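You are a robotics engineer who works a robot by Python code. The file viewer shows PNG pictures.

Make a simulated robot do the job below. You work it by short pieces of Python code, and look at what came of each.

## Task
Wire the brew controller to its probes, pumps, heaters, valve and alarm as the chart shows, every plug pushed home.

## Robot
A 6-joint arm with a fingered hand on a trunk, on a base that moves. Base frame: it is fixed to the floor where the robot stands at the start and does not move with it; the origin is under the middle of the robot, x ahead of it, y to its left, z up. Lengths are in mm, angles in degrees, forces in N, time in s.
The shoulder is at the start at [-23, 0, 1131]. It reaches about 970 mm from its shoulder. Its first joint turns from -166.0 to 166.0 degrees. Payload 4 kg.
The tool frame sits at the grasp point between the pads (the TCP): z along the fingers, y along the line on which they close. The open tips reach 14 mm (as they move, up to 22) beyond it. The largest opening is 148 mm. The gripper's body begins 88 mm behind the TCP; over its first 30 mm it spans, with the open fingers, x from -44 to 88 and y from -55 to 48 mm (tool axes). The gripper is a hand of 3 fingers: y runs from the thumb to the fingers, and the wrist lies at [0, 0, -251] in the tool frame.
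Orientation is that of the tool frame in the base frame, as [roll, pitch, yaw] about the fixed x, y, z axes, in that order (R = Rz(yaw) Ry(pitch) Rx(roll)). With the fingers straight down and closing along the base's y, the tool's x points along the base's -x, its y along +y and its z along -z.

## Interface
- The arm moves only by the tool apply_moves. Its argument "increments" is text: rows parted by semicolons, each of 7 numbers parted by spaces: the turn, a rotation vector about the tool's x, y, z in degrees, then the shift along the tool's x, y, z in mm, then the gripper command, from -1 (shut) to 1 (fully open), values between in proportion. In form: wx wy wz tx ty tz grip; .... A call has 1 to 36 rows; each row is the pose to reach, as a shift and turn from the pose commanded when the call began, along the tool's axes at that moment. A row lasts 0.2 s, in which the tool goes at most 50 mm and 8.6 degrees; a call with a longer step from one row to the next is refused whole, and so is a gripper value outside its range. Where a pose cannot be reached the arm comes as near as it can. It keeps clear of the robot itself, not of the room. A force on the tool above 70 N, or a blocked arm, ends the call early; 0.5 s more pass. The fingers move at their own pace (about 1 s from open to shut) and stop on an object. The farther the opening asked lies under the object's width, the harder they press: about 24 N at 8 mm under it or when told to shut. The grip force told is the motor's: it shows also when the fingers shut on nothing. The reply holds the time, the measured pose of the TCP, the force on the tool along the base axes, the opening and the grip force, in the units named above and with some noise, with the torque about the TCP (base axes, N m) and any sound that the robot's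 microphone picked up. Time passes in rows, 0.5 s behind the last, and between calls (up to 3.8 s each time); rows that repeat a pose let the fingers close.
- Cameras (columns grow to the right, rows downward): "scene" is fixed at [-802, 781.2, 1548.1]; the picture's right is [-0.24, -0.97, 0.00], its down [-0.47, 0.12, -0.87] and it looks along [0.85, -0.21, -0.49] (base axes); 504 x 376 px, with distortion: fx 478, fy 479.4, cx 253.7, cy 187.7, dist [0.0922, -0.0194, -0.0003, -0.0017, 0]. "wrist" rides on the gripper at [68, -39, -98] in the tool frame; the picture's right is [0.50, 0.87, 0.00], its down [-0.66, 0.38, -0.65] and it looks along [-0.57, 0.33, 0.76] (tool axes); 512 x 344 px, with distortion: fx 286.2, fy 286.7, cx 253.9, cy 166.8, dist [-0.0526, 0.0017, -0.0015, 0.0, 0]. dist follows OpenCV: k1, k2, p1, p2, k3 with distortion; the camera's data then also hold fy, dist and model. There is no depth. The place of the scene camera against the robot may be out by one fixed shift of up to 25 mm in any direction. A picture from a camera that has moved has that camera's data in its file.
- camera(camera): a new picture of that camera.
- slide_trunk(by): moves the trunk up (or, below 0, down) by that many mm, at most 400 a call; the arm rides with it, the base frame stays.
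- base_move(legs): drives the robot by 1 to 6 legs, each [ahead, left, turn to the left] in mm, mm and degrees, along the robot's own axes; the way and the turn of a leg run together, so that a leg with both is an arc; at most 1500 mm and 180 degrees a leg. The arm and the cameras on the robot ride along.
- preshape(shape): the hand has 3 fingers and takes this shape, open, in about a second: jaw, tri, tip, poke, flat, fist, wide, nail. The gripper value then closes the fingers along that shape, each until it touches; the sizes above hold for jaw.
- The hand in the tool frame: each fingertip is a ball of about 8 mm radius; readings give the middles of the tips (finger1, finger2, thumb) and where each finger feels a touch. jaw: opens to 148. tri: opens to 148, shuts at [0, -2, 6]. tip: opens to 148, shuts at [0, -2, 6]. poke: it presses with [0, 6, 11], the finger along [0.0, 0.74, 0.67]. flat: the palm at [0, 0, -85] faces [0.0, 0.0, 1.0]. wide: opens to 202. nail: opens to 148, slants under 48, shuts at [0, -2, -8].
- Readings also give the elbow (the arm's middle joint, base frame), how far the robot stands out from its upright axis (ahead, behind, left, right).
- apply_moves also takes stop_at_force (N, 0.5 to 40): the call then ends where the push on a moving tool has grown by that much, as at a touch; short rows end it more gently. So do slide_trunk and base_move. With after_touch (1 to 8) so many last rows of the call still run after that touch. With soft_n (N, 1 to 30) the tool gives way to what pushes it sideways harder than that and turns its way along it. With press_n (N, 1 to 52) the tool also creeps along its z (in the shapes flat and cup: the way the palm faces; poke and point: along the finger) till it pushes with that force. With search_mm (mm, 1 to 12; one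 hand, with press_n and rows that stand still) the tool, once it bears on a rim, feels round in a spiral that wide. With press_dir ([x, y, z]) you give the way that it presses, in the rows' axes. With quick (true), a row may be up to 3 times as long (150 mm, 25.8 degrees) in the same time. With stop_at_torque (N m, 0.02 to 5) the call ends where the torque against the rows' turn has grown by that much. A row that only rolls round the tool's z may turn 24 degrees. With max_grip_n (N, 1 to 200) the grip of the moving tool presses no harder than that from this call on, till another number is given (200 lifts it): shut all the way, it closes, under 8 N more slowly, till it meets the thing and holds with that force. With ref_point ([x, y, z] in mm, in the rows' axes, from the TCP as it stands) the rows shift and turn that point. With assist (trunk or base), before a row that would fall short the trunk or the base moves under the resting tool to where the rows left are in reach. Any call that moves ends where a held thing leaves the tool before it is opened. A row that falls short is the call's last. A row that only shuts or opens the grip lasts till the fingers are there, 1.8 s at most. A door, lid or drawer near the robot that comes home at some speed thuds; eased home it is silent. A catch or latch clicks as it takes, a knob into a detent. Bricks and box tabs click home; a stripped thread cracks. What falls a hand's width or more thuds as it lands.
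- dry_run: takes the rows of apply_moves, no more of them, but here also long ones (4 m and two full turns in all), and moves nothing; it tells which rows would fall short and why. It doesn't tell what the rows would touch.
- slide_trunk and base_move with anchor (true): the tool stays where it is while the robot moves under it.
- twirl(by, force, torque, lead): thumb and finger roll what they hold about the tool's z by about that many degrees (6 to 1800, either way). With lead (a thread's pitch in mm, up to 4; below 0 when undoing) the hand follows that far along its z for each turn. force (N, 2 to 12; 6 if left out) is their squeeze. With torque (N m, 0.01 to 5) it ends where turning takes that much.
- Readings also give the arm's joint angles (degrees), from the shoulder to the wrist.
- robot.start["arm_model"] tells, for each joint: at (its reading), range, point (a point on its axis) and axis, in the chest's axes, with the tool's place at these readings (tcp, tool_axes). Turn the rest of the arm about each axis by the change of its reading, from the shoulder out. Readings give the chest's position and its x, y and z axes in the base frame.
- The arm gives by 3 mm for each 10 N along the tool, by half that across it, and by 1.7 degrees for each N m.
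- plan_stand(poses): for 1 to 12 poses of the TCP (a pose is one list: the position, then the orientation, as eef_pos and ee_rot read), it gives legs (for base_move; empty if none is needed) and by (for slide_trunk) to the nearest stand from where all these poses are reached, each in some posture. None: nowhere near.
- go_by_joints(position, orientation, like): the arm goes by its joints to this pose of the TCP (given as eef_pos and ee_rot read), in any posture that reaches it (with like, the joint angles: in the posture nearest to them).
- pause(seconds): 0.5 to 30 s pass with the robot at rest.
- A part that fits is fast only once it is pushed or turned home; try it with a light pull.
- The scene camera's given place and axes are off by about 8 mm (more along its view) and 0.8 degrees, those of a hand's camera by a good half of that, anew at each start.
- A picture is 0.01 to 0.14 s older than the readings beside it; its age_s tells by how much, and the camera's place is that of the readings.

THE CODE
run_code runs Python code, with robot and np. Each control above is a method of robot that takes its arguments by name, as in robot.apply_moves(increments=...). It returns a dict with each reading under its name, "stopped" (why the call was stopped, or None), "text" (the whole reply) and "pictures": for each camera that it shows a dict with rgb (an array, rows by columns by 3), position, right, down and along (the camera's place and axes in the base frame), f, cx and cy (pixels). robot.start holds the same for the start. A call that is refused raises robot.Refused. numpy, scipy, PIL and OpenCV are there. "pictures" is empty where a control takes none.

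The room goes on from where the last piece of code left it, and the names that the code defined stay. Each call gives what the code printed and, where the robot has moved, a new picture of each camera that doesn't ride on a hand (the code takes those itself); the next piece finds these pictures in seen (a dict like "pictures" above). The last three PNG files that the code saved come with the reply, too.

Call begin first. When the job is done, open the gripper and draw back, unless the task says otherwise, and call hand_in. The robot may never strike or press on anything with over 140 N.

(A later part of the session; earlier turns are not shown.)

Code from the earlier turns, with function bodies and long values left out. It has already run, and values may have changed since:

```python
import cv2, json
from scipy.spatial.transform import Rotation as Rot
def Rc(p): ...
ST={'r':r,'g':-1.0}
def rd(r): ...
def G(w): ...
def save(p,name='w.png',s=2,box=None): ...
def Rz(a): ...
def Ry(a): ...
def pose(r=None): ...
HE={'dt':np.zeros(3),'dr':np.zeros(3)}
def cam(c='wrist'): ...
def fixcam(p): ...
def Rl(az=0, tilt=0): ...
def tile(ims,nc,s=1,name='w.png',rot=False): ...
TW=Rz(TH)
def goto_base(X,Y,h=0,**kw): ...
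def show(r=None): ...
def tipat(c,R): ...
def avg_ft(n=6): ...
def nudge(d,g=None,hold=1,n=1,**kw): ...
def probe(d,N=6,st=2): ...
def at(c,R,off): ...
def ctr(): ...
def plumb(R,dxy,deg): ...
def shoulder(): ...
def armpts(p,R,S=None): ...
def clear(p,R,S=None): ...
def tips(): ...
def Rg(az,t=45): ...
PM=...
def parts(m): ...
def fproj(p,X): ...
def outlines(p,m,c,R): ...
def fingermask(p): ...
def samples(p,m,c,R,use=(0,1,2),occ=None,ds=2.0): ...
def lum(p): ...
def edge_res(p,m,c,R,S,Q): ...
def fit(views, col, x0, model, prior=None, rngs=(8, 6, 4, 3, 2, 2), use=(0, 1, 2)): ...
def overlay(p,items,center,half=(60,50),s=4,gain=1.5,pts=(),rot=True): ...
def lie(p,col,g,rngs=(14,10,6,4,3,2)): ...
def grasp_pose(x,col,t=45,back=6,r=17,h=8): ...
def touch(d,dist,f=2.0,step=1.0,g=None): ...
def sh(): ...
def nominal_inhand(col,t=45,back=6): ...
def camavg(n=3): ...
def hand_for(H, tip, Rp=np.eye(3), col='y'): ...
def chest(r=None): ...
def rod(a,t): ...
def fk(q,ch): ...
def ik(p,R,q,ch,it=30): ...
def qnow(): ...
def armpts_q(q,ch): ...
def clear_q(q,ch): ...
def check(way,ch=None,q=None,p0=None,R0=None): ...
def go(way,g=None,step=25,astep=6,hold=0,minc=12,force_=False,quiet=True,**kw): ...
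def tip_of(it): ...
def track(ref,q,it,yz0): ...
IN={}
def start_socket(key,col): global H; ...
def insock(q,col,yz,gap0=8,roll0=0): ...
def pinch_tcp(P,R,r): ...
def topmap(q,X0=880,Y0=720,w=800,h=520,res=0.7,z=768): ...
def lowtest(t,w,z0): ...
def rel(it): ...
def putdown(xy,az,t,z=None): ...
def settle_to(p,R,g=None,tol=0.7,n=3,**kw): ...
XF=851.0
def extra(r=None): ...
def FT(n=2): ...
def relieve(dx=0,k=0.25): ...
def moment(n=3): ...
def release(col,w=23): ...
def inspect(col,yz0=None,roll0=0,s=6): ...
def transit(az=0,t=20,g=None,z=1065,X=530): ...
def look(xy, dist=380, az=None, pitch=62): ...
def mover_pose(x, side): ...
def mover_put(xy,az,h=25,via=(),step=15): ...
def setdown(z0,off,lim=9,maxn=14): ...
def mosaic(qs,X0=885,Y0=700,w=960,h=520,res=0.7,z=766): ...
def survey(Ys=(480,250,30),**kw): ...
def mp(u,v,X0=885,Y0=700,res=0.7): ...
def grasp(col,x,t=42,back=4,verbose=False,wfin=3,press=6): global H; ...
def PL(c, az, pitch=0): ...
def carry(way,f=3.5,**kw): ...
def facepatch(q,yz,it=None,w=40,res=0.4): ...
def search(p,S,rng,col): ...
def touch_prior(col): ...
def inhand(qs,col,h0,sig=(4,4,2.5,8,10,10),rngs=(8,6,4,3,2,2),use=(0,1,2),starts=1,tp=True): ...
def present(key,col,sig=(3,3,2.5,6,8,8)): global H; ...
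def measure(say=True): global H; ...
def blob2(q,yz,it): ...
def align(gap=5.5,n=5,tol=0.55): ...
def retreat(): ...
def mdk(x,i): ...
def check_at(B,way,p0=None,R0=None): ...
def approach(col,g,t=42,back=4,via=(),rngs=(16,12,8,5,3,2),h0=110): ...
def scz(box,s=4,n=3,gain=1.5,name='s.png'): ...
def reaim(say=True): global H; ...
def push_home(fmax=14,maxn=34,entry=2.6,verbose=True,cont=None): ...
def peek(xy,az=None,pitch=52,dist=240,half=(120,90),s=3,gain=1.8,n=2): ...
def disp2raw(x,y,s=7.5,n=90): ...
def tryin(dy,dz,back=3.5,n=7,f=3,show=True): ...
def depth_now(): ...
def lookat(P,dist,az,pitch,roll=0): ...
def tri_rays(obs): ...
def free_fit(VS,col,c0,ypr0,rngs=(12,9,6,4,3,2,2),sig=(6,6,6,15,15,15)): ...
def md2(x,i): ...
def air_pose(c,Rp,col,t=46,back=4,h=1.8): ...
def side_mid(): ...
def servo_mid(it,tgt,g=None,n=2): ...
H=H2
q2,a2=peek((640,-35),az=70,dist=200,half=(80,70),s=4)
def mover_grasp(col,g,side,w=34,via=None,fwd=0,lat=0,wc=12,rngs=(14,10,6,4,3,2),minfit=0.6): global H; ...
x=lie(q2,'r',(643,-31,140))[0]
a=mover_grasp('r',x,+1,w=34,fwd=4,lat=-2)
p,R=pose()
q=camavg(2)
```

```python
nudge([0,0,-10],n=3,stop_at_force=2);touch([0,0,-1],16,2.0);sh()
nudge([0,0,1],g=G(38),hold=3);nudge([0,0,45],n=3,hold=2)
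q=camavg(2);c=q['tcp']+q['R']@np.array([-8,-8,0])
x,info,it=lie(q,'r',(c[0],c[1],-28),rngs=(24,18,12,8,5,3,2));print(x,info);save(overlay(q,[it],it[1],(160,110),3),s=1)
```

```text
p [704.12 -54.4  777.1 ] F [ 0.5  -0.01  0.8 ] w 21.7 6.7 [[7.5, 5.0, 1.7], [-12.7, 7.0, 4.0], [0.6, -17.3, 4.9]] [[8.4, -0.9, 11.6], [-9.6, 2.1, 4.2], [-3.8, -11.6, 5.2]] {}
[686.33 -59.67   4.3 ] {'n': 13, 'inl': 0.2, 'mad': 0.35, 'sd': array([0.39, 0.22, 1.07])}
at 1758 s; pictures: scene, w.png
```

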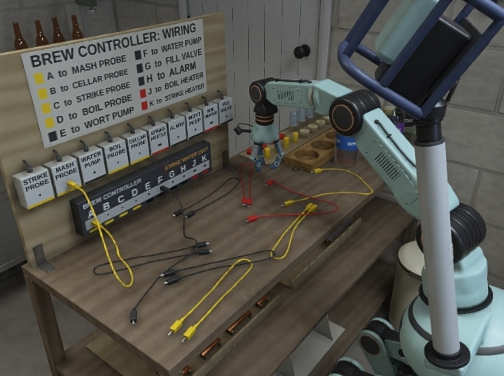

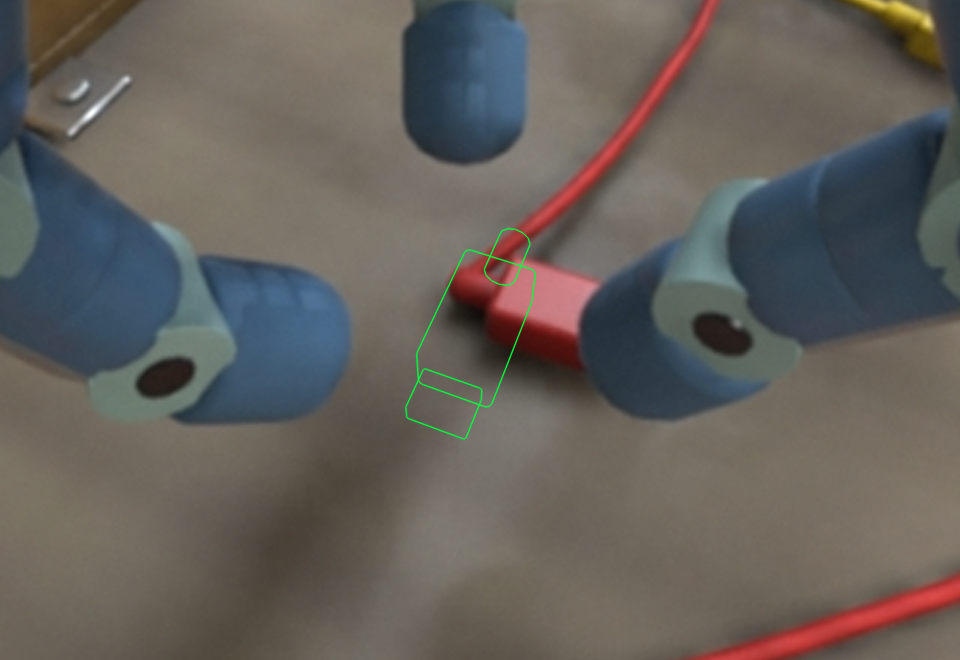

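```python
nudge([0,0,40],n=2,g=1)
go([((640,-30,900),Rl(-70,0)),((620,-30,900),Rl(0,0))],step=30,astep=8)
q1,a1=peek((680,-40),az=0,dist=220,half=(150,110),s=3)
q2,a2=peek((680,-40),az=60,dist=190,pitch=35,half=(75,55),s=6)
tile([a1,a2],2,s=0.8)
```

```text
at 1770 s; pictures: scene, w.png
```

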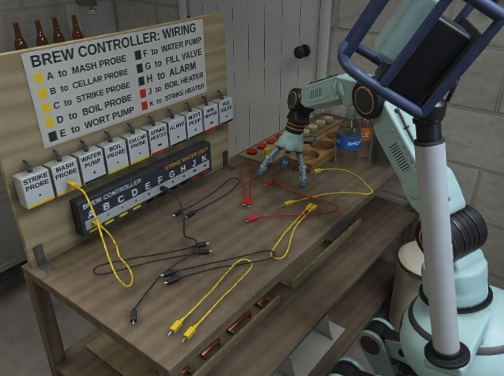

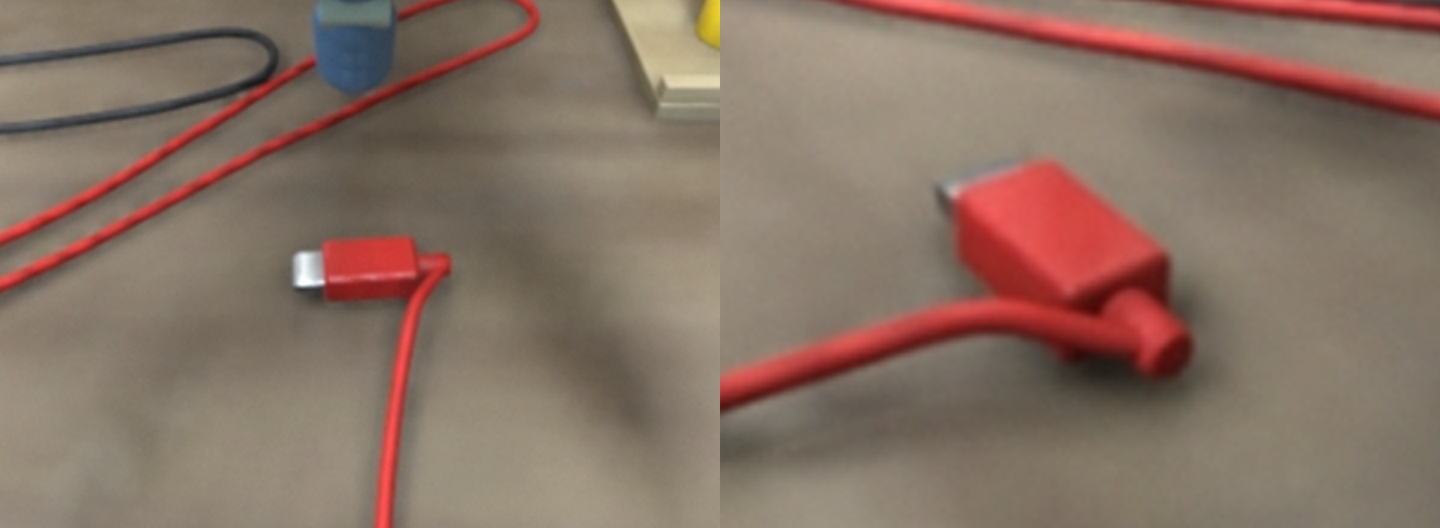

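```python
nudge([-30,0,70],n=3)
goto_base(40,200)
x,a=approach('r',(581,167,82),via=[((560,120,920),Rg(60,20))]);save(a,s=1.0)
a=grasp('r',x,back=4,verbose=True);save(a,'g.png',s=1.3);print(H,np.degrees(np.arcsin(H[1][2,0])))
```

```text
base [ 45.09 197.8    0.25]
far [583.79 167.47  64.67] 1.0 0.02
near [583.28 167.86  64.73] 1.0 0.03
  tips [array([13.5,  0.7, 33.3]), array([-10.9, -17.4,  11.6]), array([-11. ,  20.9,   9. ])] touch [None, None, None] F [-0.15  0.22 -0.26] w 29.7 0.0
  tips [array([11.6,  0.9, 27.1]), array([-12.8, -17.1,   5.4]), array([-12.7,  20.1,   3.6])] touch [None, None, array([-10.2,  19.4,  -6.1])] F [ 0.36 -0.02  0.8 ] w 29.4 0.1
  tips [array([ 8.9, -0.4, 21.2]), array([-11.2, -14.5,   2.7]), array([-11. ,  16.3,   3.4])] touch [None, None, None] F [0.23 0.46 0.8 ] w 24.6 3.0
  tips [array([ 8.7,  0.2, 21.5]), array([-11.4, -16.8,   2.5]), array([-11.3,  14.4,   3. ])] touch [None, array([ -9. , -11.3,  -2.4]), array([-9.7, 11.1, -6.4])] F [-0.71  0.71  5.27] w 22.3 0.7
  tips [array([ 3.6, -1. , 15.1]), array([ -9.8, -16.3,   0.7]), array([-11.7,  11.4,   1.3])] touch [None, array([-10.5, -10.8,  -0.9]), array([-9.7,  8.8, -3.9])] F [-0.62 -0.85  5.07] w 18.3 0.7
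  tips [array([-3.6, -1.4, 13.5]), array([ -8.5, -15.6,   2.6]), array([-10.4,  11.3,   2.5])] touch [array([ 0.9, -0.1,  5. ]), array([-10.4, -11. ,   2.2]), array([-8.8,  7. ,  0. ])] F [-0.78 -0.54  6.23] w 15.8 7.0
in hand [ 3.22 -0.26 -1.2  -2.65 -4.61  0.69] 0.87 0.24
  tips [array([-22.6,  -1.9,  12.9]), array([-12.3, -12.8,   5.1]), array([-12.4,  12.8,   4.5])] touch [array([-23.1,  -2.1,   4.8]), array([-11.6,  -8.3,   5.3]), array([-12.5,   6.6,   4.6])] F [ 0.28 -0.01 -0.36] w 13.2 18.5
(array([ 0.34, -0.33, 16.46]), array([[ 0.69,  0.47,  0.55],
       [ 0.39, -0.88,  0.26],
       [ 0.61,  0.03, -0.79]])) 37.61260498746604
at 1796 s; pictures: scene, w.png, g.png
```

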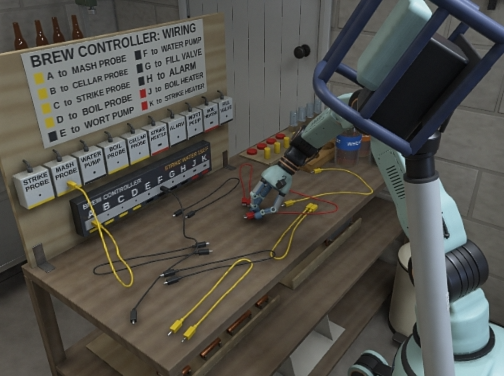

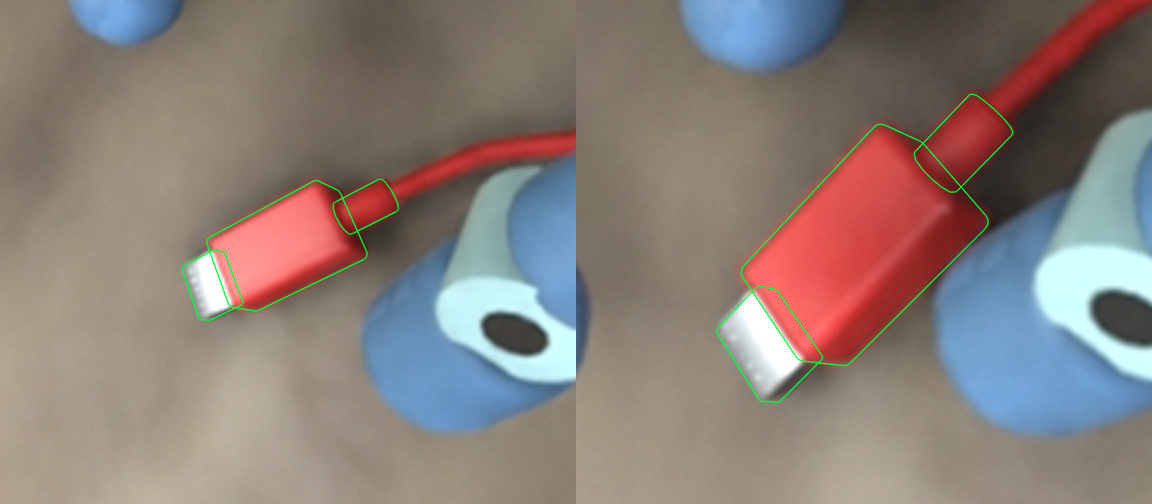

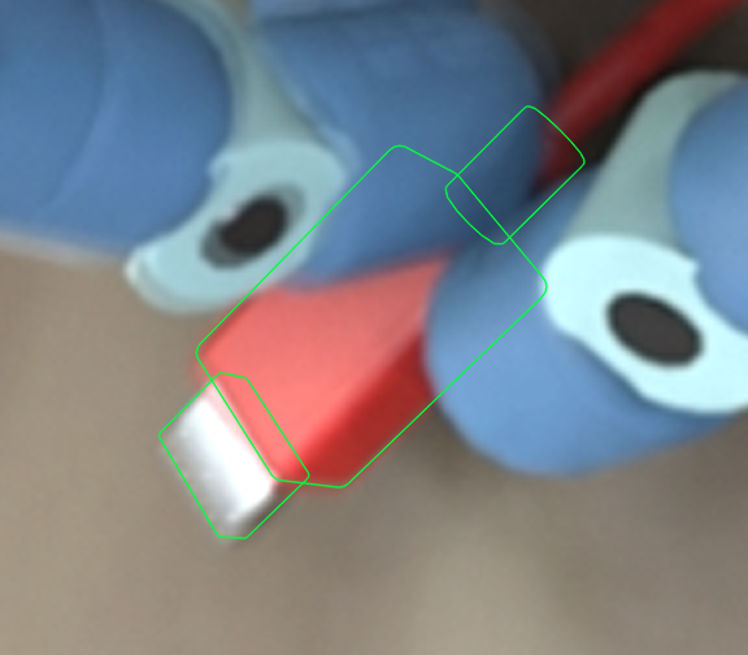

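```python
rd(robot.pause(seconds=3));sh()
q=camavg(3);H,info,it=inhand(q,'r',H,sig=(3,3,2.5,8,10,8),rngs=(8,6,4,3,2,2),tp=False);print(info);rel(it);print(np.degrees(np.arcsin(H[1][2,0])))
save(overlay(q,[it],it[1],(110,90),4,gain=1.6),s=1)
```

```text
p [579.76 160.39 793.7 ] F [-0.03  0.06 -0.13] w 14.0 21.6 [[-7.3, -4.1, -7.3], [-12.8, 6.9, 4.5], [0.2, -13.3, 4.9]] [[-12.2, -6.5, 1.3], [-11.6, 3.7, 5.1], [-1.5, -9.7, 5.0]] {}
{'n': 40, 'inl': 0.83, 'mad': 0.14, 'sd': array([0.55, 0.53, 1.14, 2.96, 2.84, 1.63]), 'x': array([ 1.18, -1.05, -0.15,  3.33,  4.5 , -5.92])}
  tips [array([-23.4,  -1.6,  12. ]), array([-13.8, -13.1,   3.9]), array([-14.9,  10.9,   4. ])] touch [array([-21.6,  -1.9,   2. ]), array([-14.1,  -9.8,   3. ]), array([-14.2,   7. ,   4.2])] F [-0.03  0.06 -0.13] w 14.0 21.6
41.778086319403876
at 1799 s; pictures: scene, w.png
```

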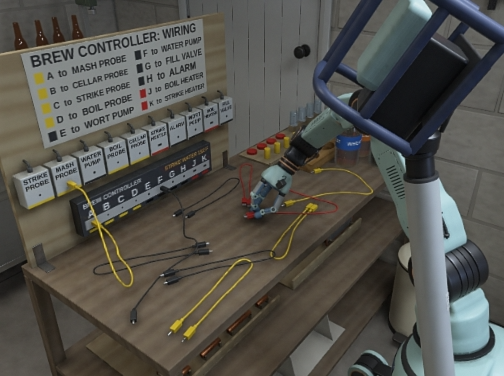

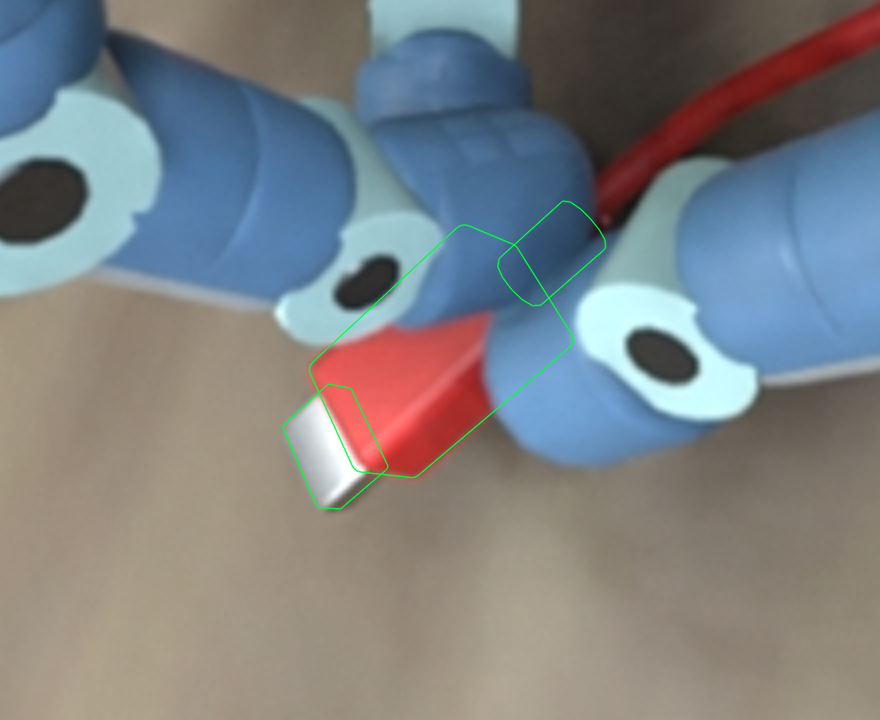

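```python
nudge([0,0,-9],n=3,stop_at_force=2);touch([0,0,-1],14,1.5);sh()
nudge([0,0,1],g=G(30),hold=3);nudge([0,0,20],n=3,g=G(44),hold=3)
q=camavg(2);c=q['tcp']+q['R']@H[0];x,info,it=lie(q,'r',(c[0],c[1],62),rngs=(16,12,8,5,3,2));print(x,info);save(overlay(q,[it],it[1],(110,90),4),s=1)
```

```text
p [578.87 161.2  776.8 ] F [-0.7  -0.09  0.9 ] w 14.8 23.5 [[-11.0, -4.6, -10.0], [-12.1, 8.9, 4.8], [0.1, -13.2, 3.6]] [None, [-10.3, 4.8, 4.8], [-2.0, -8.7, 4.2]] {}
[584.42 178.9   62.64] {'n': 64, 'inl': 1.0, 'mad': 0.06, 'sd': array([0.07, 0.1 , 0.2 ])}
at 1806 s; pictures: scene, w.png
```

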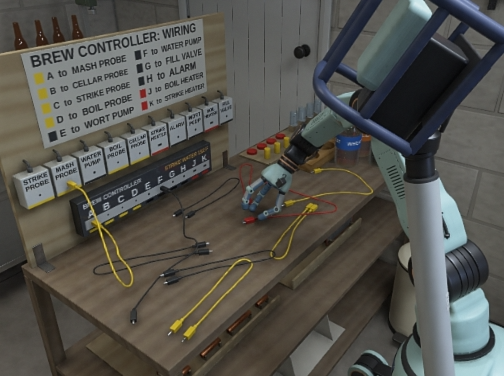

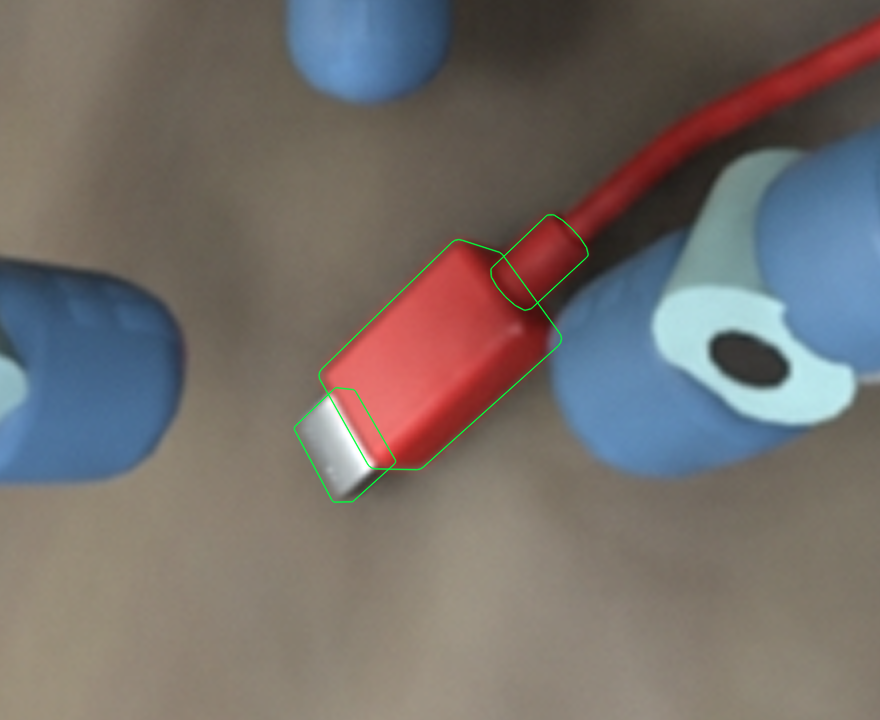

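```python
pg,R=grasp_pose(x,'r',47,5.5,r=17,h=9)
go([(pg+[0,0,16],R)],g=G(42),step=10,hold=3,stop_at_force=4)
q=camavg(2);x,info,it=lie(q,'r',x,(6,4,3,2));print(x,info['inl'])
a=grasp('r',x,t=47,back=5.5,verbose=True);save(a,'g.png',s=1.3);print(H,np.degrees(np.arcsin(H[1][2,0])))
```

```text
[584.58 178.49  62.98] 1.0
  tips [array([14.6, -0.4, 35.6]), array([ -7.7, -19.3,  12.5]), array([-7.6, 19.3, 11.9])] touch [None, None, None] F [ 0.27 -0.09  0.08] w 28.7 0.1
  tips [array([13.1, -0.4, 27.3]), array([ -9.2, -19.4,   4.3]), array([-9.7, 19.5,  4. ])] touch [None, None, array([-6.1, 18.3, -6.6])] F [0.13 0.66 0.8 ] w 28.9 0.1
  tips [array([10.6,  0.1, 24.5]), array([-10.8, -16.7,   2.3]), array([-9.7, 17.8,  2.5])] touch [None, None, array([-7.6, 16.2, -6.7])] F [-0.07  0.09  0.14] w 23.4 0.1
  tips [array([10.6,  1.3, 24.7]), array([-10.1, -14.5,   2.9]), array([-9.2, 18.1,  3.9])] touch [None, None, array([-6.1, 16.1, -6.4])] F [-0.74  1.21  4.66] w 24.2 0.1
  tips [array([ 0. ,  1.8, 15.6]), array([ -7. , -13.5,   1.7]), array([-8.3, 14.2,  3. ])] touch [None, array([-7.7, -7.3,  2.9]), array([-5.1,  9.8, -1.7])] F [-0.95  0.7   4.84] w 19.8 5.5
  tips [array([-8.7,  1.9, 12.7]), array([ -8.8, -12.2,   2. ]), array([-8.8, 13.8,  1.7])] touch [array([-5. ,  2. ,  4.6]), array([-9.8, -5.6,  2.6]), array([-8.1,  9.5,  0.2])] F [-0.35  0.65  5.75] w 17.5 14.0
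in hand [ 0.08  3.54 -1.69 10.83  1.12 -1.34] 0.65 0.09
  tips [array([-9.1,  0.8, 14.2]), array([ -9.1, -14. ,   6.1]), array([-9.5, 11. ,  0.8])] touch [None, array([-8.8, -8.2,  4.7]), array([-9.6,  7.2,  1.2])] F [-0.07 -0.06 -0.3 ] w 16.9 10.3
(array([-2.03, -3.07, 14.07]), array([[ 0.56,  0.62,  0.54],
       [ 0.35, -0.77,  0.53],
       [ 0.75, -0.11, -0.66]])) 48.298675981101226
at 1822 s; pictures: scene, g.png
```

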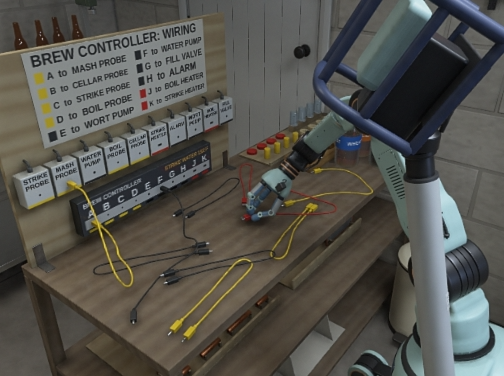

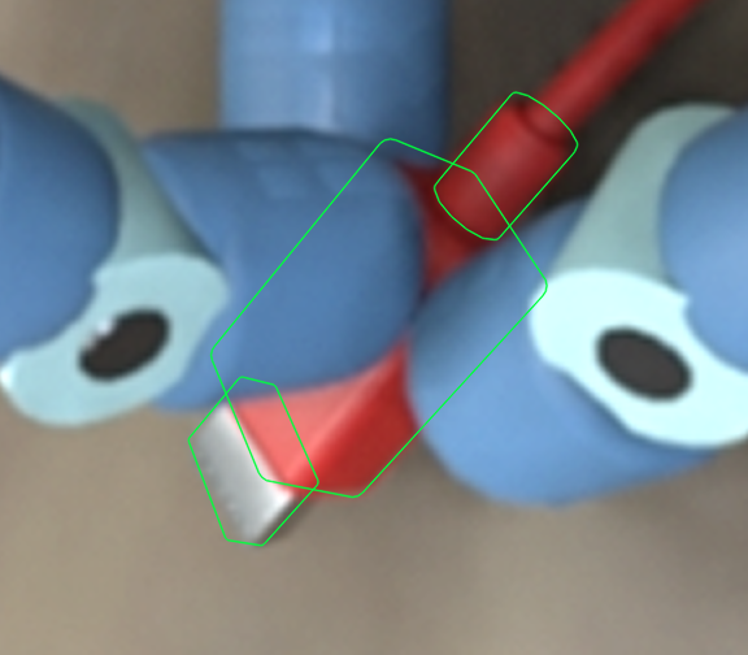

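```python
nudge([0,0,0],g=G(2),hold=6);sh();rd(robot.pause(seconds=2));sh()
def nomH(pitch=55,col='r',back=4.5):
    R=Rg(0,pitch).T;t=np.array(ST['r']['fingertips']);mid=(t[1]+t[2])/2
    return mid-R@np.array([-PM[col]['L']/2+back,0,2.8]),R
q=camavg(4);ims=[]
for pt in(50,57):
    H2,info,it=inhand(q,'r',nomH(pt),sig=(2.5,1.5,1.5,2.5,5,4),rngs=(6,5,4,3,2,2),starts=4);print(info,np.degrees(np.arcsin(H2[1][2,0])));rel(it)
    ims.append(overlay(q,[it],it[1]+[0,0,0],(56,56),6,gain=1.6))
tile(ims,2)
```

```text
p [579.8  173.23 794.1 ] F [ 0.03  0.01 -0.09] w 17.2 11.0 [[1.0, 0.6, -2.2], [-12.6, 7.8, 4.8], [-0.1, -14.5, 5.2]] [None, [-10.0, 3.3, 4.9], [-2.6, -9.9, 5.6]] {}
p [579.8  173.23 794.1 ] F [0.15 0.09 0.01] w 16.7 10.9 [[1.0, 0.6, -2.2], [-12.6, 7.8, 4.8], [-0.1, -14.5, 5.2]] [None, [-11.5, 2.6, 4.9], [-2.6, -10.0, 4.4]] {}
{'n': 38, 'inl': 0.9, 'mad': 0.17, 'sd': array([0.83, 0.44, 0.76, 2.23, 2.4 , 1.4 ]), 'x': array([ 1.62,  1.24, -1.57, -0.11, -0.4 , -1.07])} 49.59190085953374
  tips [array([-10.8,  -1.2,  15.5]), array([-10.5, -14.2,   4.7]), array([-10.9,  11.3,   4.2])] touch [None, array([-11.6,  -9.2,   3.4]), array([-11.4,   6.2,   4.8])] F [0.15 0.09 0.01] w 16.7 10.9
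{'n': 40, 'inl': 0.97, 'mad': 0.06, 'sd': array([0.86, 0.44, 0.68, 2.16, 1.98, 1.19]), 'x': array([ 3.01,  0.89, -0.71,  0.17, -4.14, -2.9 ])} 52.76167155499006
  tips [array([-12.5,  -1.3,  15.4]), array([-11.2, -14.3,   4.6]), array([-12.4,  11.3,   4.1])] touch [None, array([-12.4,  -9.3,   3.3]), array([-12.7,   6.1,   4.7])] F [0.15 0.09 0.01] w 16.7 10.9
at 1826 s; pictures: scene, w.png
```

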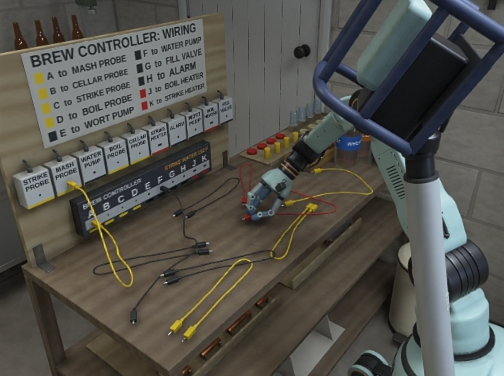

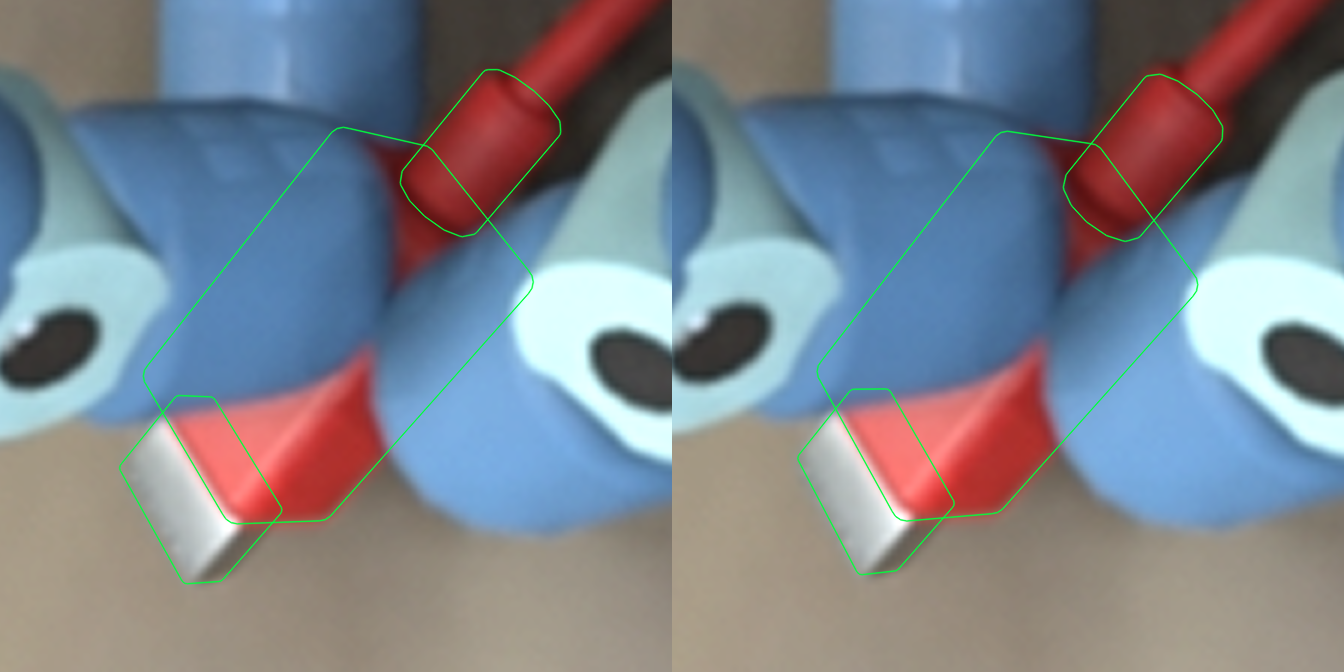

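```python
nudge([0,0,-10],n=3,hold=1,stop_at_force=2)
nudge([0,0,0],g=G(15),hold=3);sh()
nudge([0,0,0],g=G(5),hold=5);sh()
rd(robot.pause(seconds=1));sh()
q=camavg(3);H2,info,it=inhand(q,'r',nomH(54),sig=(2.5,1.5,1.5,2.5,5,4),rngs=(6,5,4,3,2,2),starts=4);print(info,np.degrees(np.arcsin(H2[1][2,0])));rel(it)
save(overlay(q,[it],it[1],(56,56),6,gain=1.6),s=1)
```

```text
p [580.83 172.94 783.9 ] F [-0.09  0.02 -0.44] w 17.6 3.4 [[9.3, 4.8, 3.0], [-13.6, 8.2, 5.2], [0.2, -15.4, 5.5]] [None, [-10.7, 3.0, 5.3], [-2.6, -10.9, 6.1]] {}
p [580.75 173.   783.9 ] F [ 0.36 -0.28 -0.07] w 15.6 16.6 [[-0.4, 0.5, -1.8], [-11.8, 8.0, 5.8], [-0.3, -13.8, 4.9]] [[-4.8, 1.7, 5.4], [-9.6, 3.8, 4.3], [-1.8, -9.7, 4.6]] {}
p [580.83 172.94 783.9 ] F [-0.12  0.01 -0.36] w 15.3 17.1 [[-0.4, 0.5, -1.8], [-13.5, 7.7, 4.9], [0.0, -15.2, 5.5]] [[-4.9, 0.5, 6.3], [-9.7, 3.8, 5.2], [-1.7, -10.2, 5.4]] {}
{'n': 28, 'inl': 0.68, 'mad': 0.07, 'sd': array([0.9 , 0.46, 0.8 , 2.25, 2.76, 1.64]), 'x': array([ 1.67,  1.43, -0.68,  0.11, -1.34,  0.54])} 52.65867882168263
  tips [array([-11.7,  -1.8,  14. ]), array([-11.2, -14.6,   3.8]), array([-10.3,  12. ,   3.6])] touch [array([-7.6, -4.1,  6. ]), array([-10.1,  -9.3,   4.7]), array([-9.8,  6.8,  4.5])] F [-0.12  0.01 -0.36] w 15.3 17.1
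at 1831 s; pictures: scene, w.png
```

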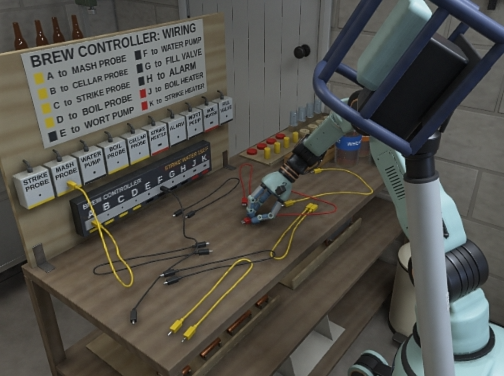

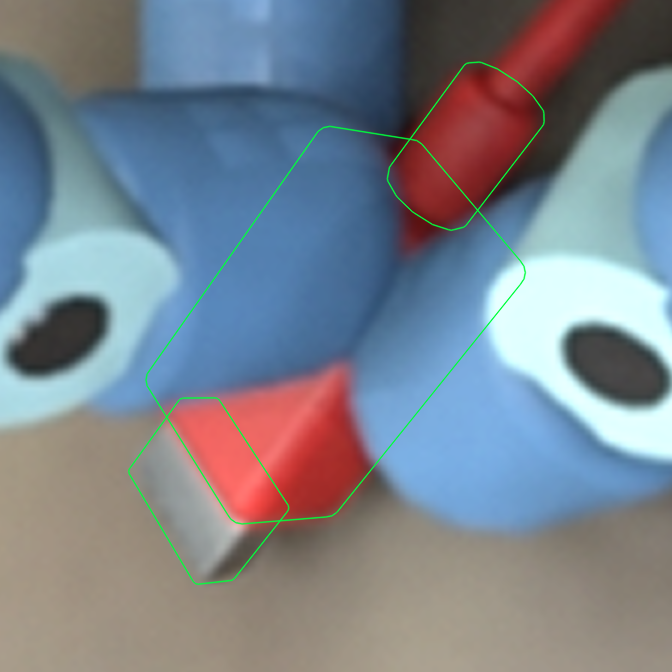

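```python
nudge([0,0,0],g=-1,hold=5);sh();rd(robot.pause(seconds=3));sh()
nudge([0,0,25],n=4,hold=2);sh()
q=camavg(3);H,info,it=inhand(q,'r',H2,sig=(2.5,1.5,1.5,2.5,4,4),rngs=(6,5,4,3,2,2),starts=4);print(info,np.degrees(np.arcsin(H[1][2,0])));rel(it)
save(overlay(q,[it],it[1],(56,56),6,gain=1.6),s=1)
```

```text
p [580.75 173.   783.9 ] F [ 0.08  0.18 -0.2 ] w 15.2 16.8 [[0.2, 1.2, -0.5], [-13.5, 7.7, 4.9], [0.0, -15.2, 5.5]] [[-3.9, -0.1, 6.6], [-10.2, 4.2, 4.4], [-1.7, -10.0, 4.9]] {}
p [580.83 172.94 783.9 ] F [-0.11 -0.04 -0.34] w 15.5 16.7 [[0.9, 0.5, -1.5], [-11.6, 8.1, 4.9], [-0.5, -13.7, 5.1]] [[-4.7, 4.2, 8.3], [-9.9, 3.5, 4.9], [-1.8, -10.1, 4.4]] {}
p [579.1 172.  808.6] F [-0.39  0.26  0.08] w 15.4 17.1 [[1.5, 1.3, -0.1], [-11.6, 8.1, 4.9], [-0.5, -13.7, 5.1]] [[-4.2, 2.6, 8.7], [-10.5, 4.2, 4.5], [-1.8, -9.9, 5.2]] {}
{'n': 28, 'inl': 0.76, 'mad': 0.08, 'sd': array([0.92, 0.48, 0.83, 2.31, 2.56, 1.51]), 'x': array([ 3.28, -1.79,  2.05, -0.44, -0.34, -0.15])} 52.31969617066977
  tips [array([-12.3,   0.1,  12.7]), array([-13.3, -12.3,   3.2]), array([-13.7,  12.2,   2.2])] touch [array([-8. , -3.9,  3.9]), array([-14.2,  -8.3,   2.7]), array([-13.2,   8.2,   2.8])] F [-0.39  0.26  0.08] w 15.4 17.1
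at 1836 s; pictures: scene, w.png
```

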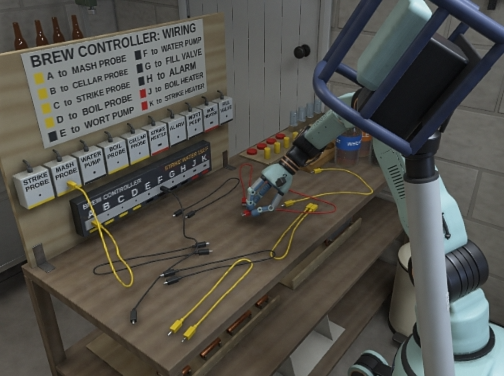

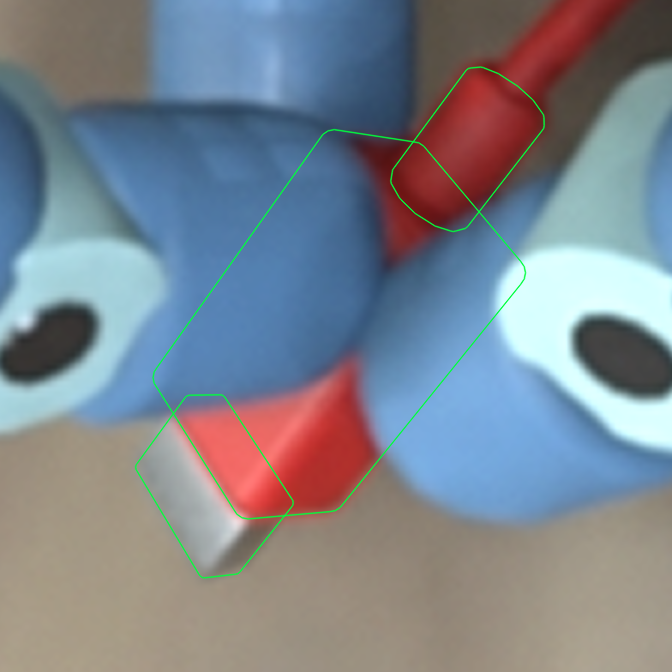

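```python
def rawshift(a,b,box=(190,110,330,230)):
    f=lambda q:cv2.cvtColor(q['rgb'],cv2.COLOR_RGB2GRAY).astype(np.float32)[box[1]:box[3],box[0]:box[2]]
    return np.round(cv2.phaseCorrelate(f(a),f(b),cv2.createHanningWindow((box[2]-box[0],box[3]-box[1]),cv2.CV_32F))[0],2)
q0=cam()
for d in([0,0,0],[0,0,0],[0,0,6],[6,0,0],[0,6,0],[0,0,6],[-6,0,0],[0,-6,0]):
    if any(d): nudge(d,n=2,hold=2)
    q1=cam();print(d,rawshift(q0,q1),(q1['R'].T@(q1['position']-q1['tcp'])).round(2),(q1['R'].T@q1['along']).round(4),q1['cx'],q1['cy'])
```

```text
[0, 0, 0] [-0.01 -0.06] [ 67.01 -34.69 -93.18] [-0.57  0.34  0.75] 253.9 166.8
[0, 0, 0] [-0.05 -0.04] [ 67.01 -34.69 -93.18] [-0.57  0.34  0.75] 253.9 166.8
[0, 0, 6] [0.02 0.02] [ 64.35 -36.88 -94.19] [-0.57  0.34  0.75] 253.9 166.8
[6, 0, 0] [-0.01 -0.  ] [ 65.14 -34.72 -94.65] [-0.57  0.34  0.75] 253.9 166.8
[0, 6, 0] [-0.01 -0.06] [ 65.6  -36.99 -93.69] [-0.57  0.34  0.75] 253.9 166.8
[0, 0, 6] [-0.   -0.05] [ 64.56 -37.33 -92.47] [-0.57  0.34  0.75] 253.9 166.8
[-6, 0, 0] [0.01 0.04] [ 64.31 -35.76 -91.86] [-0.57  0.34  0.75] 253.9 166.8
[0, -6, 0] [ 0.05 -0.01] [ 64.81 -37.51 -93.22] [-0.57  0.34  0.75] 253.9 166.8
at 1842 s; pictures: scene
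```

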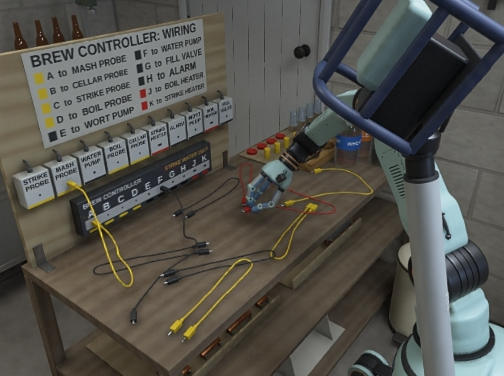

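```python
allq={}
def collect(o,d=0):
    if isinstance(o,dict) and o.get('cam')=='wrist' and 'pos0' in o and 'tcp' in o: allq[tuple(np.round(o['pos0'],2))]=o
    elif isinstance(o,(list,tuple)) and d<2:
        for e in o: collect(e,d+1)
    elif isinstance(o,dict) and d<1 and len(o)<40:
        for e in o.values(): collect(e,d+1)
for k,v in list(globals().items()):
    if k!='allq': collect(v)
qs_=list(allq.values());print(len(qs_))
Cs=np.array([q['R'].T@(q['pos0']-q['tcp']) for q in qs_]);Rs=Rot.from_matrix([q['R'].T@q['Rc0'] for q in qs_]);Rm_=Rs.mean()
print(Cs.mean(0),Cs.std(0),np.degrees((Rm_.inv()*Rs).as_rotvec()).std(0),HE)
C00=Cs.mean(0);RC00=Rm_.as_matrix()
def cam(c='wrist'):
    r=robot.camera(camera=c); p=dict(r['pictures'][c]); rd(r)
    for k in('position','right','down','along'): p[k]=TW.T@np.array(p[k],float)
    p['tcp'],p['R']=pose(); p['pos0']=p['position'].copy(); p['Rc0']=Rc(p); p['cam']=c
    if c=='wrist':
        R=Rot.from_matrix([p['R'],p['Rc0']@RC00.T]).mean().as_matrix()
        p['tcp_raw']=p['tcp'];p['R']=R;p['tcp']=(p['tcp']+p['pos0']-R@C00)/2
        p['pos0']=p['tcp']+R@C00;p['Rc0']=R@RC00;fixcam(p)
    return p
q=camavg(3);print(q['R'].T@(q['position']-q['tcp']))
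H,info,it=inhand(q,'r',nomH(54),sig=(2.5,1.5,1.5,2.5,4,4),rngs=(6,5,4,3,2,2),starts=4);print(info,np.degrees(np.arcsin(H[1][2,0])));rel(it)
save(overlay(q,[it],it[1],(56,56),6,gain=1.6),s=1)
```

```text
56
[ 68.79 -39.65 -98.17] [0.99 0.92 1.02] [0.07 0.07 0.09] {'dt': array([1.2 , 0.84, 6.88]), 'dr': array([-0.01,  0.01, -0.  ])}
[ 64.95 -36.04 -93.51]
{'n': 27, 'inl': 0.69, 'mad': 0.06, 'sd': array([0.94, 0.47, 0.81, 2.28, 2.63, 1.52]), 'x': array([ 2.17,  0.76, -0.39, -0.6 , -1.71,  0.06])} 52.29113420264092
  tips [array([-9.9, -1.3, 13.8]), array([-10.8, -13.6,   4.4]), array([-11.4,  10.8,   3.5])] touch [array([-5.6, -4.7,  5.5]), array([-11.2,  -9.8,   3.3]), array([-11.4,   7.2,   3.9])] F [ 0.32  0.12 -0.09] w 15.4 16.9
at 1842 s; pictures: w.png
```

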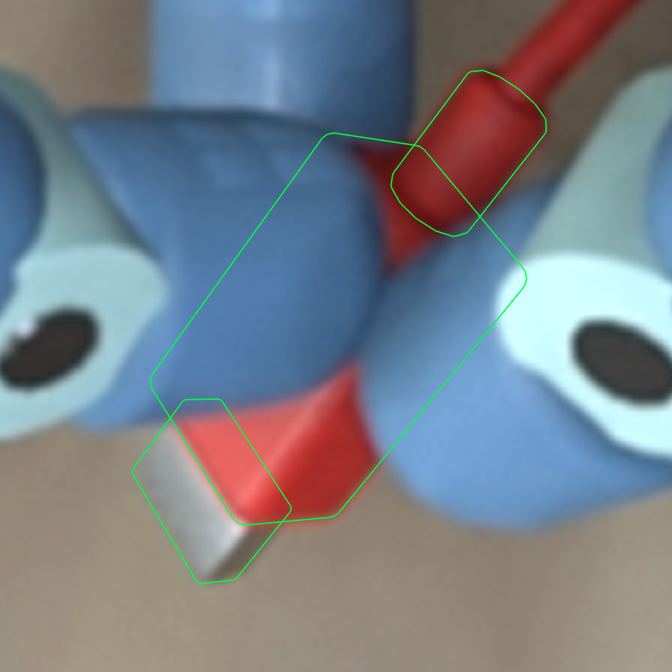

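```python
carry([PL((570,130,870),45,10),PL((590,30,880),0,5)],quiet=False)
goto_base(30,265,anchor=True)
carry([PL((750,25,860),0,0),PL((780,80,842),0,0)],quiet=False);sh()
a=present('K','r',sig=(1.5,1.5,1.5,2,2,2));save(a,s=1.2);print(np.degrees(np.arcsin(H[1][2,0])))
```

```text
{'air': 310, 'amber': 454, 'stout': 563, 'pale': 361, 'wheat': 261, 'panel': 248, 'table': 66, 'lim': 31, 'j6': 26, 'err': np.float64(0.0), 'q': array([ 28.,  -2., 116.,  73.,  26., -25.])}
base [ 28.73 265.12   0.15]
{'air': 334, 'amber': 476, 'stout': 587, 'pale': 376, 'wheat': 276, 'panel': 77, 'table': 79, 'lim': 42, 'j6': 21, 'err': np.float64(0.0), 'q': array([ 20.,  26.,  79.,  64.,  21., -11.])}
p [769.03  79.1  854.4 ] F [-0.47 -0.77 -0.2 ] w 15.5 16.5 [[0.9, 0.0, -2.2], [-11.6, 8.1, 4.9], [-0.5, -13.7, 5.1]] [[-4.6, 3.2, 7.7], [-10.1, 3.8, 5.7], [-1.9, -9.3, 5.0]] {}
first [-0.06 -0.15 -0.23  0.11 -0.08  0.57] 0.81
hole [ 80.56 829.06] map [ 79.86 827.65] multi [-0.16  0.04  0.01 -1.47 -3.42  2.12] 0.67 0.24 sd [0.29 0.27 0.46 2.6  1.22 0.77]
  tips [array([-10. ,   0.3,  12.9]), array([-10.2, -11.9,   4. ]), array([-9.7, 12.6,  3.7])] touch [array([-6. , -3.6,  5.5]), array([-10.5,  -7.7,   3.5]), array([-9.6,  8.3,  4.7])] F [-0.1  -0.01 -0.28] w 15.0 17.0
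48.75982763768395
at 1867 s; pictures: scene, w.png
```

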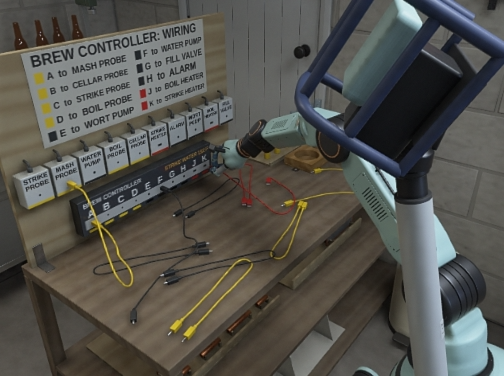

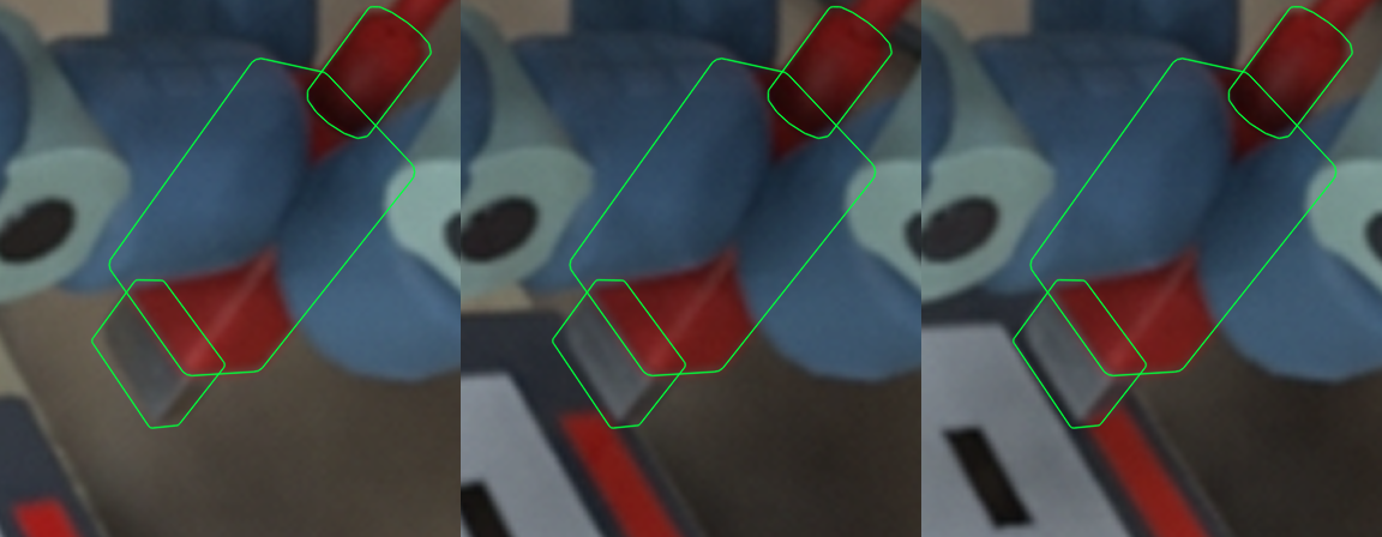

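```python
def inpitch(h=None): h=h or H;return float(np.degrees(np.arcsin(h[1][2,0])))
def refit(q,col,h0,sig=(1.5,1.5,1.5,2,2,2),plane=None,use=(0,2),rngs=(4,3,2,2)):
    c0,R0=h0;tpf=touch_prior(col);m=PM[col]
    def hh(x): return c0+R0@x[:3],R0@Rot.from_rotvec(np.radians(x[3:])).as_matrix()
    def md(x,i):
        c,R=hh(x);return m,q['tcp']+q['R']@c,q['R']@R
    def pr(x):
        o=[0.5*x/np.array(sig),tpf(*hh(x))]
        if plane is not None: o.append([0.5*(tip_of(md(x,0))[0]-plane)/0.6])
        return np.concatenate(o)
    x,info=fit([q],col,np.zeros(6),md,prior=pr,rngs=rngs,use=use);info['x']=x
    return hh(x),info,md(x,0)
def ypr(it): return Rot.from_matrix(it[2]).as_euler('ZYX',degrees=True).round(1)
q=camavg(3);H,info,it=refit(q,'r',(H[0],H[1]@Ry(4.5)@Rz(-2)));print(inpitch(),info,ypr(it));rel(it)
p_,R_=hand_for(H,(XF-7,*(IN['hole']-[0.3,0.6])),np.eye(3),'r')
go([(p_,R_)],step=5,astep=3,hold=3,stop_at_force=3)
def see(show=True):
    q=camavg(2);it=(PM[IN['col']],q['tcp']+q['R']@H[0],q['R']@H[1]);t=tip_of(it)
    b=blob2(q,IN['hole'],it);b=blob2(q,b,it)
    IN.update(q=q,it=it,d3=np.r_[XF,b-[0.2,0.3]]-t,hb=b);print('hole',b,'tip->hole',IN['d3'])
    return overlay(q,[it],t,(45,45),5,pts=[np.r_[XF,b]],gain=2)
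a=see()
for i in range(2):
    d=IN['d3']-[6,0,0]
    if np.linalg.norm(d[1:])<0.6: break
    nudge(d*[1,.85,.85],hold=2);a=see()
save(a,s=1.5)
```

```text
52.602790345411876 {'n': 20, 'inl': 0.91, 'mad': 0.13, 'sd': array([0.43, 0.35, 0.66, 1.95, 1.44, 0.84]), 'x': array([ 0.21,  0.03, -0.1 ,  0.11, -0.66,  0.06])} [ 0.1  0.4 -1.2]
  tips [array([-11. ,  -0.1,  12.3]), array([-10.3, -12.2,   3.5]), array([-10.6,  12.2,   3.2])] touch [array([-6.5, -3.8,  5.2]), array([-10.6,  -8. ,   2.9]), array([-10.4,   7.9,   4.2])] F [-0.1  -0.01 -0.28] w 15.0 17.0
hole [ 80.87 828.32] tip->hole [ 7.27  0.36 -1.  ]
hole [ 80.47 828.72] tip->hole [ 6.18 -0.61 -0.16]
hole [ 80.43 828.6 ] tip->hole [ 5.75  0.   -0.34]
at 1871 s; pictures: scene, w.png
```

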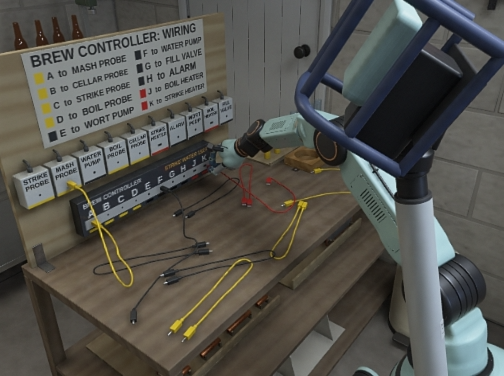

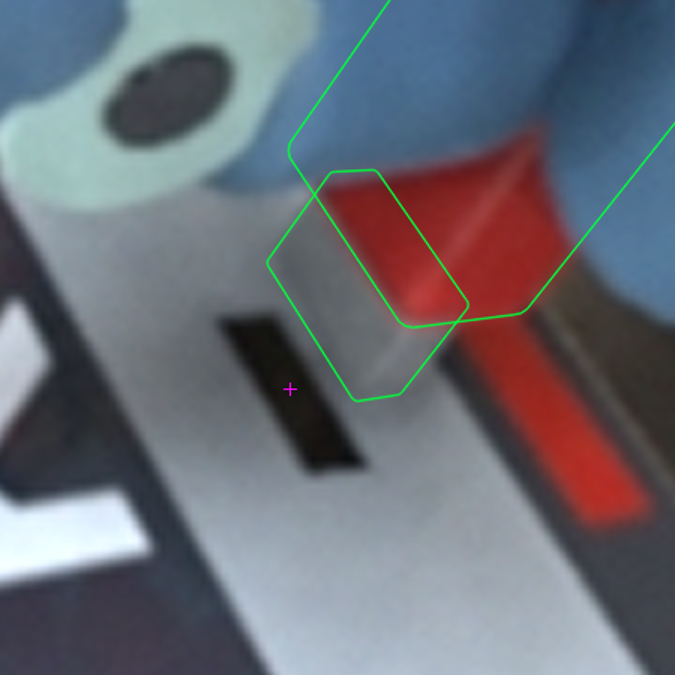

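```python
def creep(f=1.5,n=10,step=1.0):
    for i in range(n):
        nudge([step,0,0],hold=1);F_,T_=avg_ft(1 if i<3 else 2)
        if F_[0]<-f: break
    q=camavg(3);it=(PM[IN['col']],q['tcp']+q['R']@H[0],q['R']@H[1]);t=tip_of(it);IN.update(q=q,it=it)
    print('steps',i+1,'F',F_,'model tip',t)
    return np.hstack([overlay(q,[it],t,(40,40),6,gain=2),overlay(q,[],t,(40,40),6,gain=2)])
a=creep();save(a,s=1.4)
```

```text
steps 8 F [-1.83 -0.04  0.33] model tip [853.01  80.03 828.9 ]
at 1884 s; pictures: scene, w.png
```

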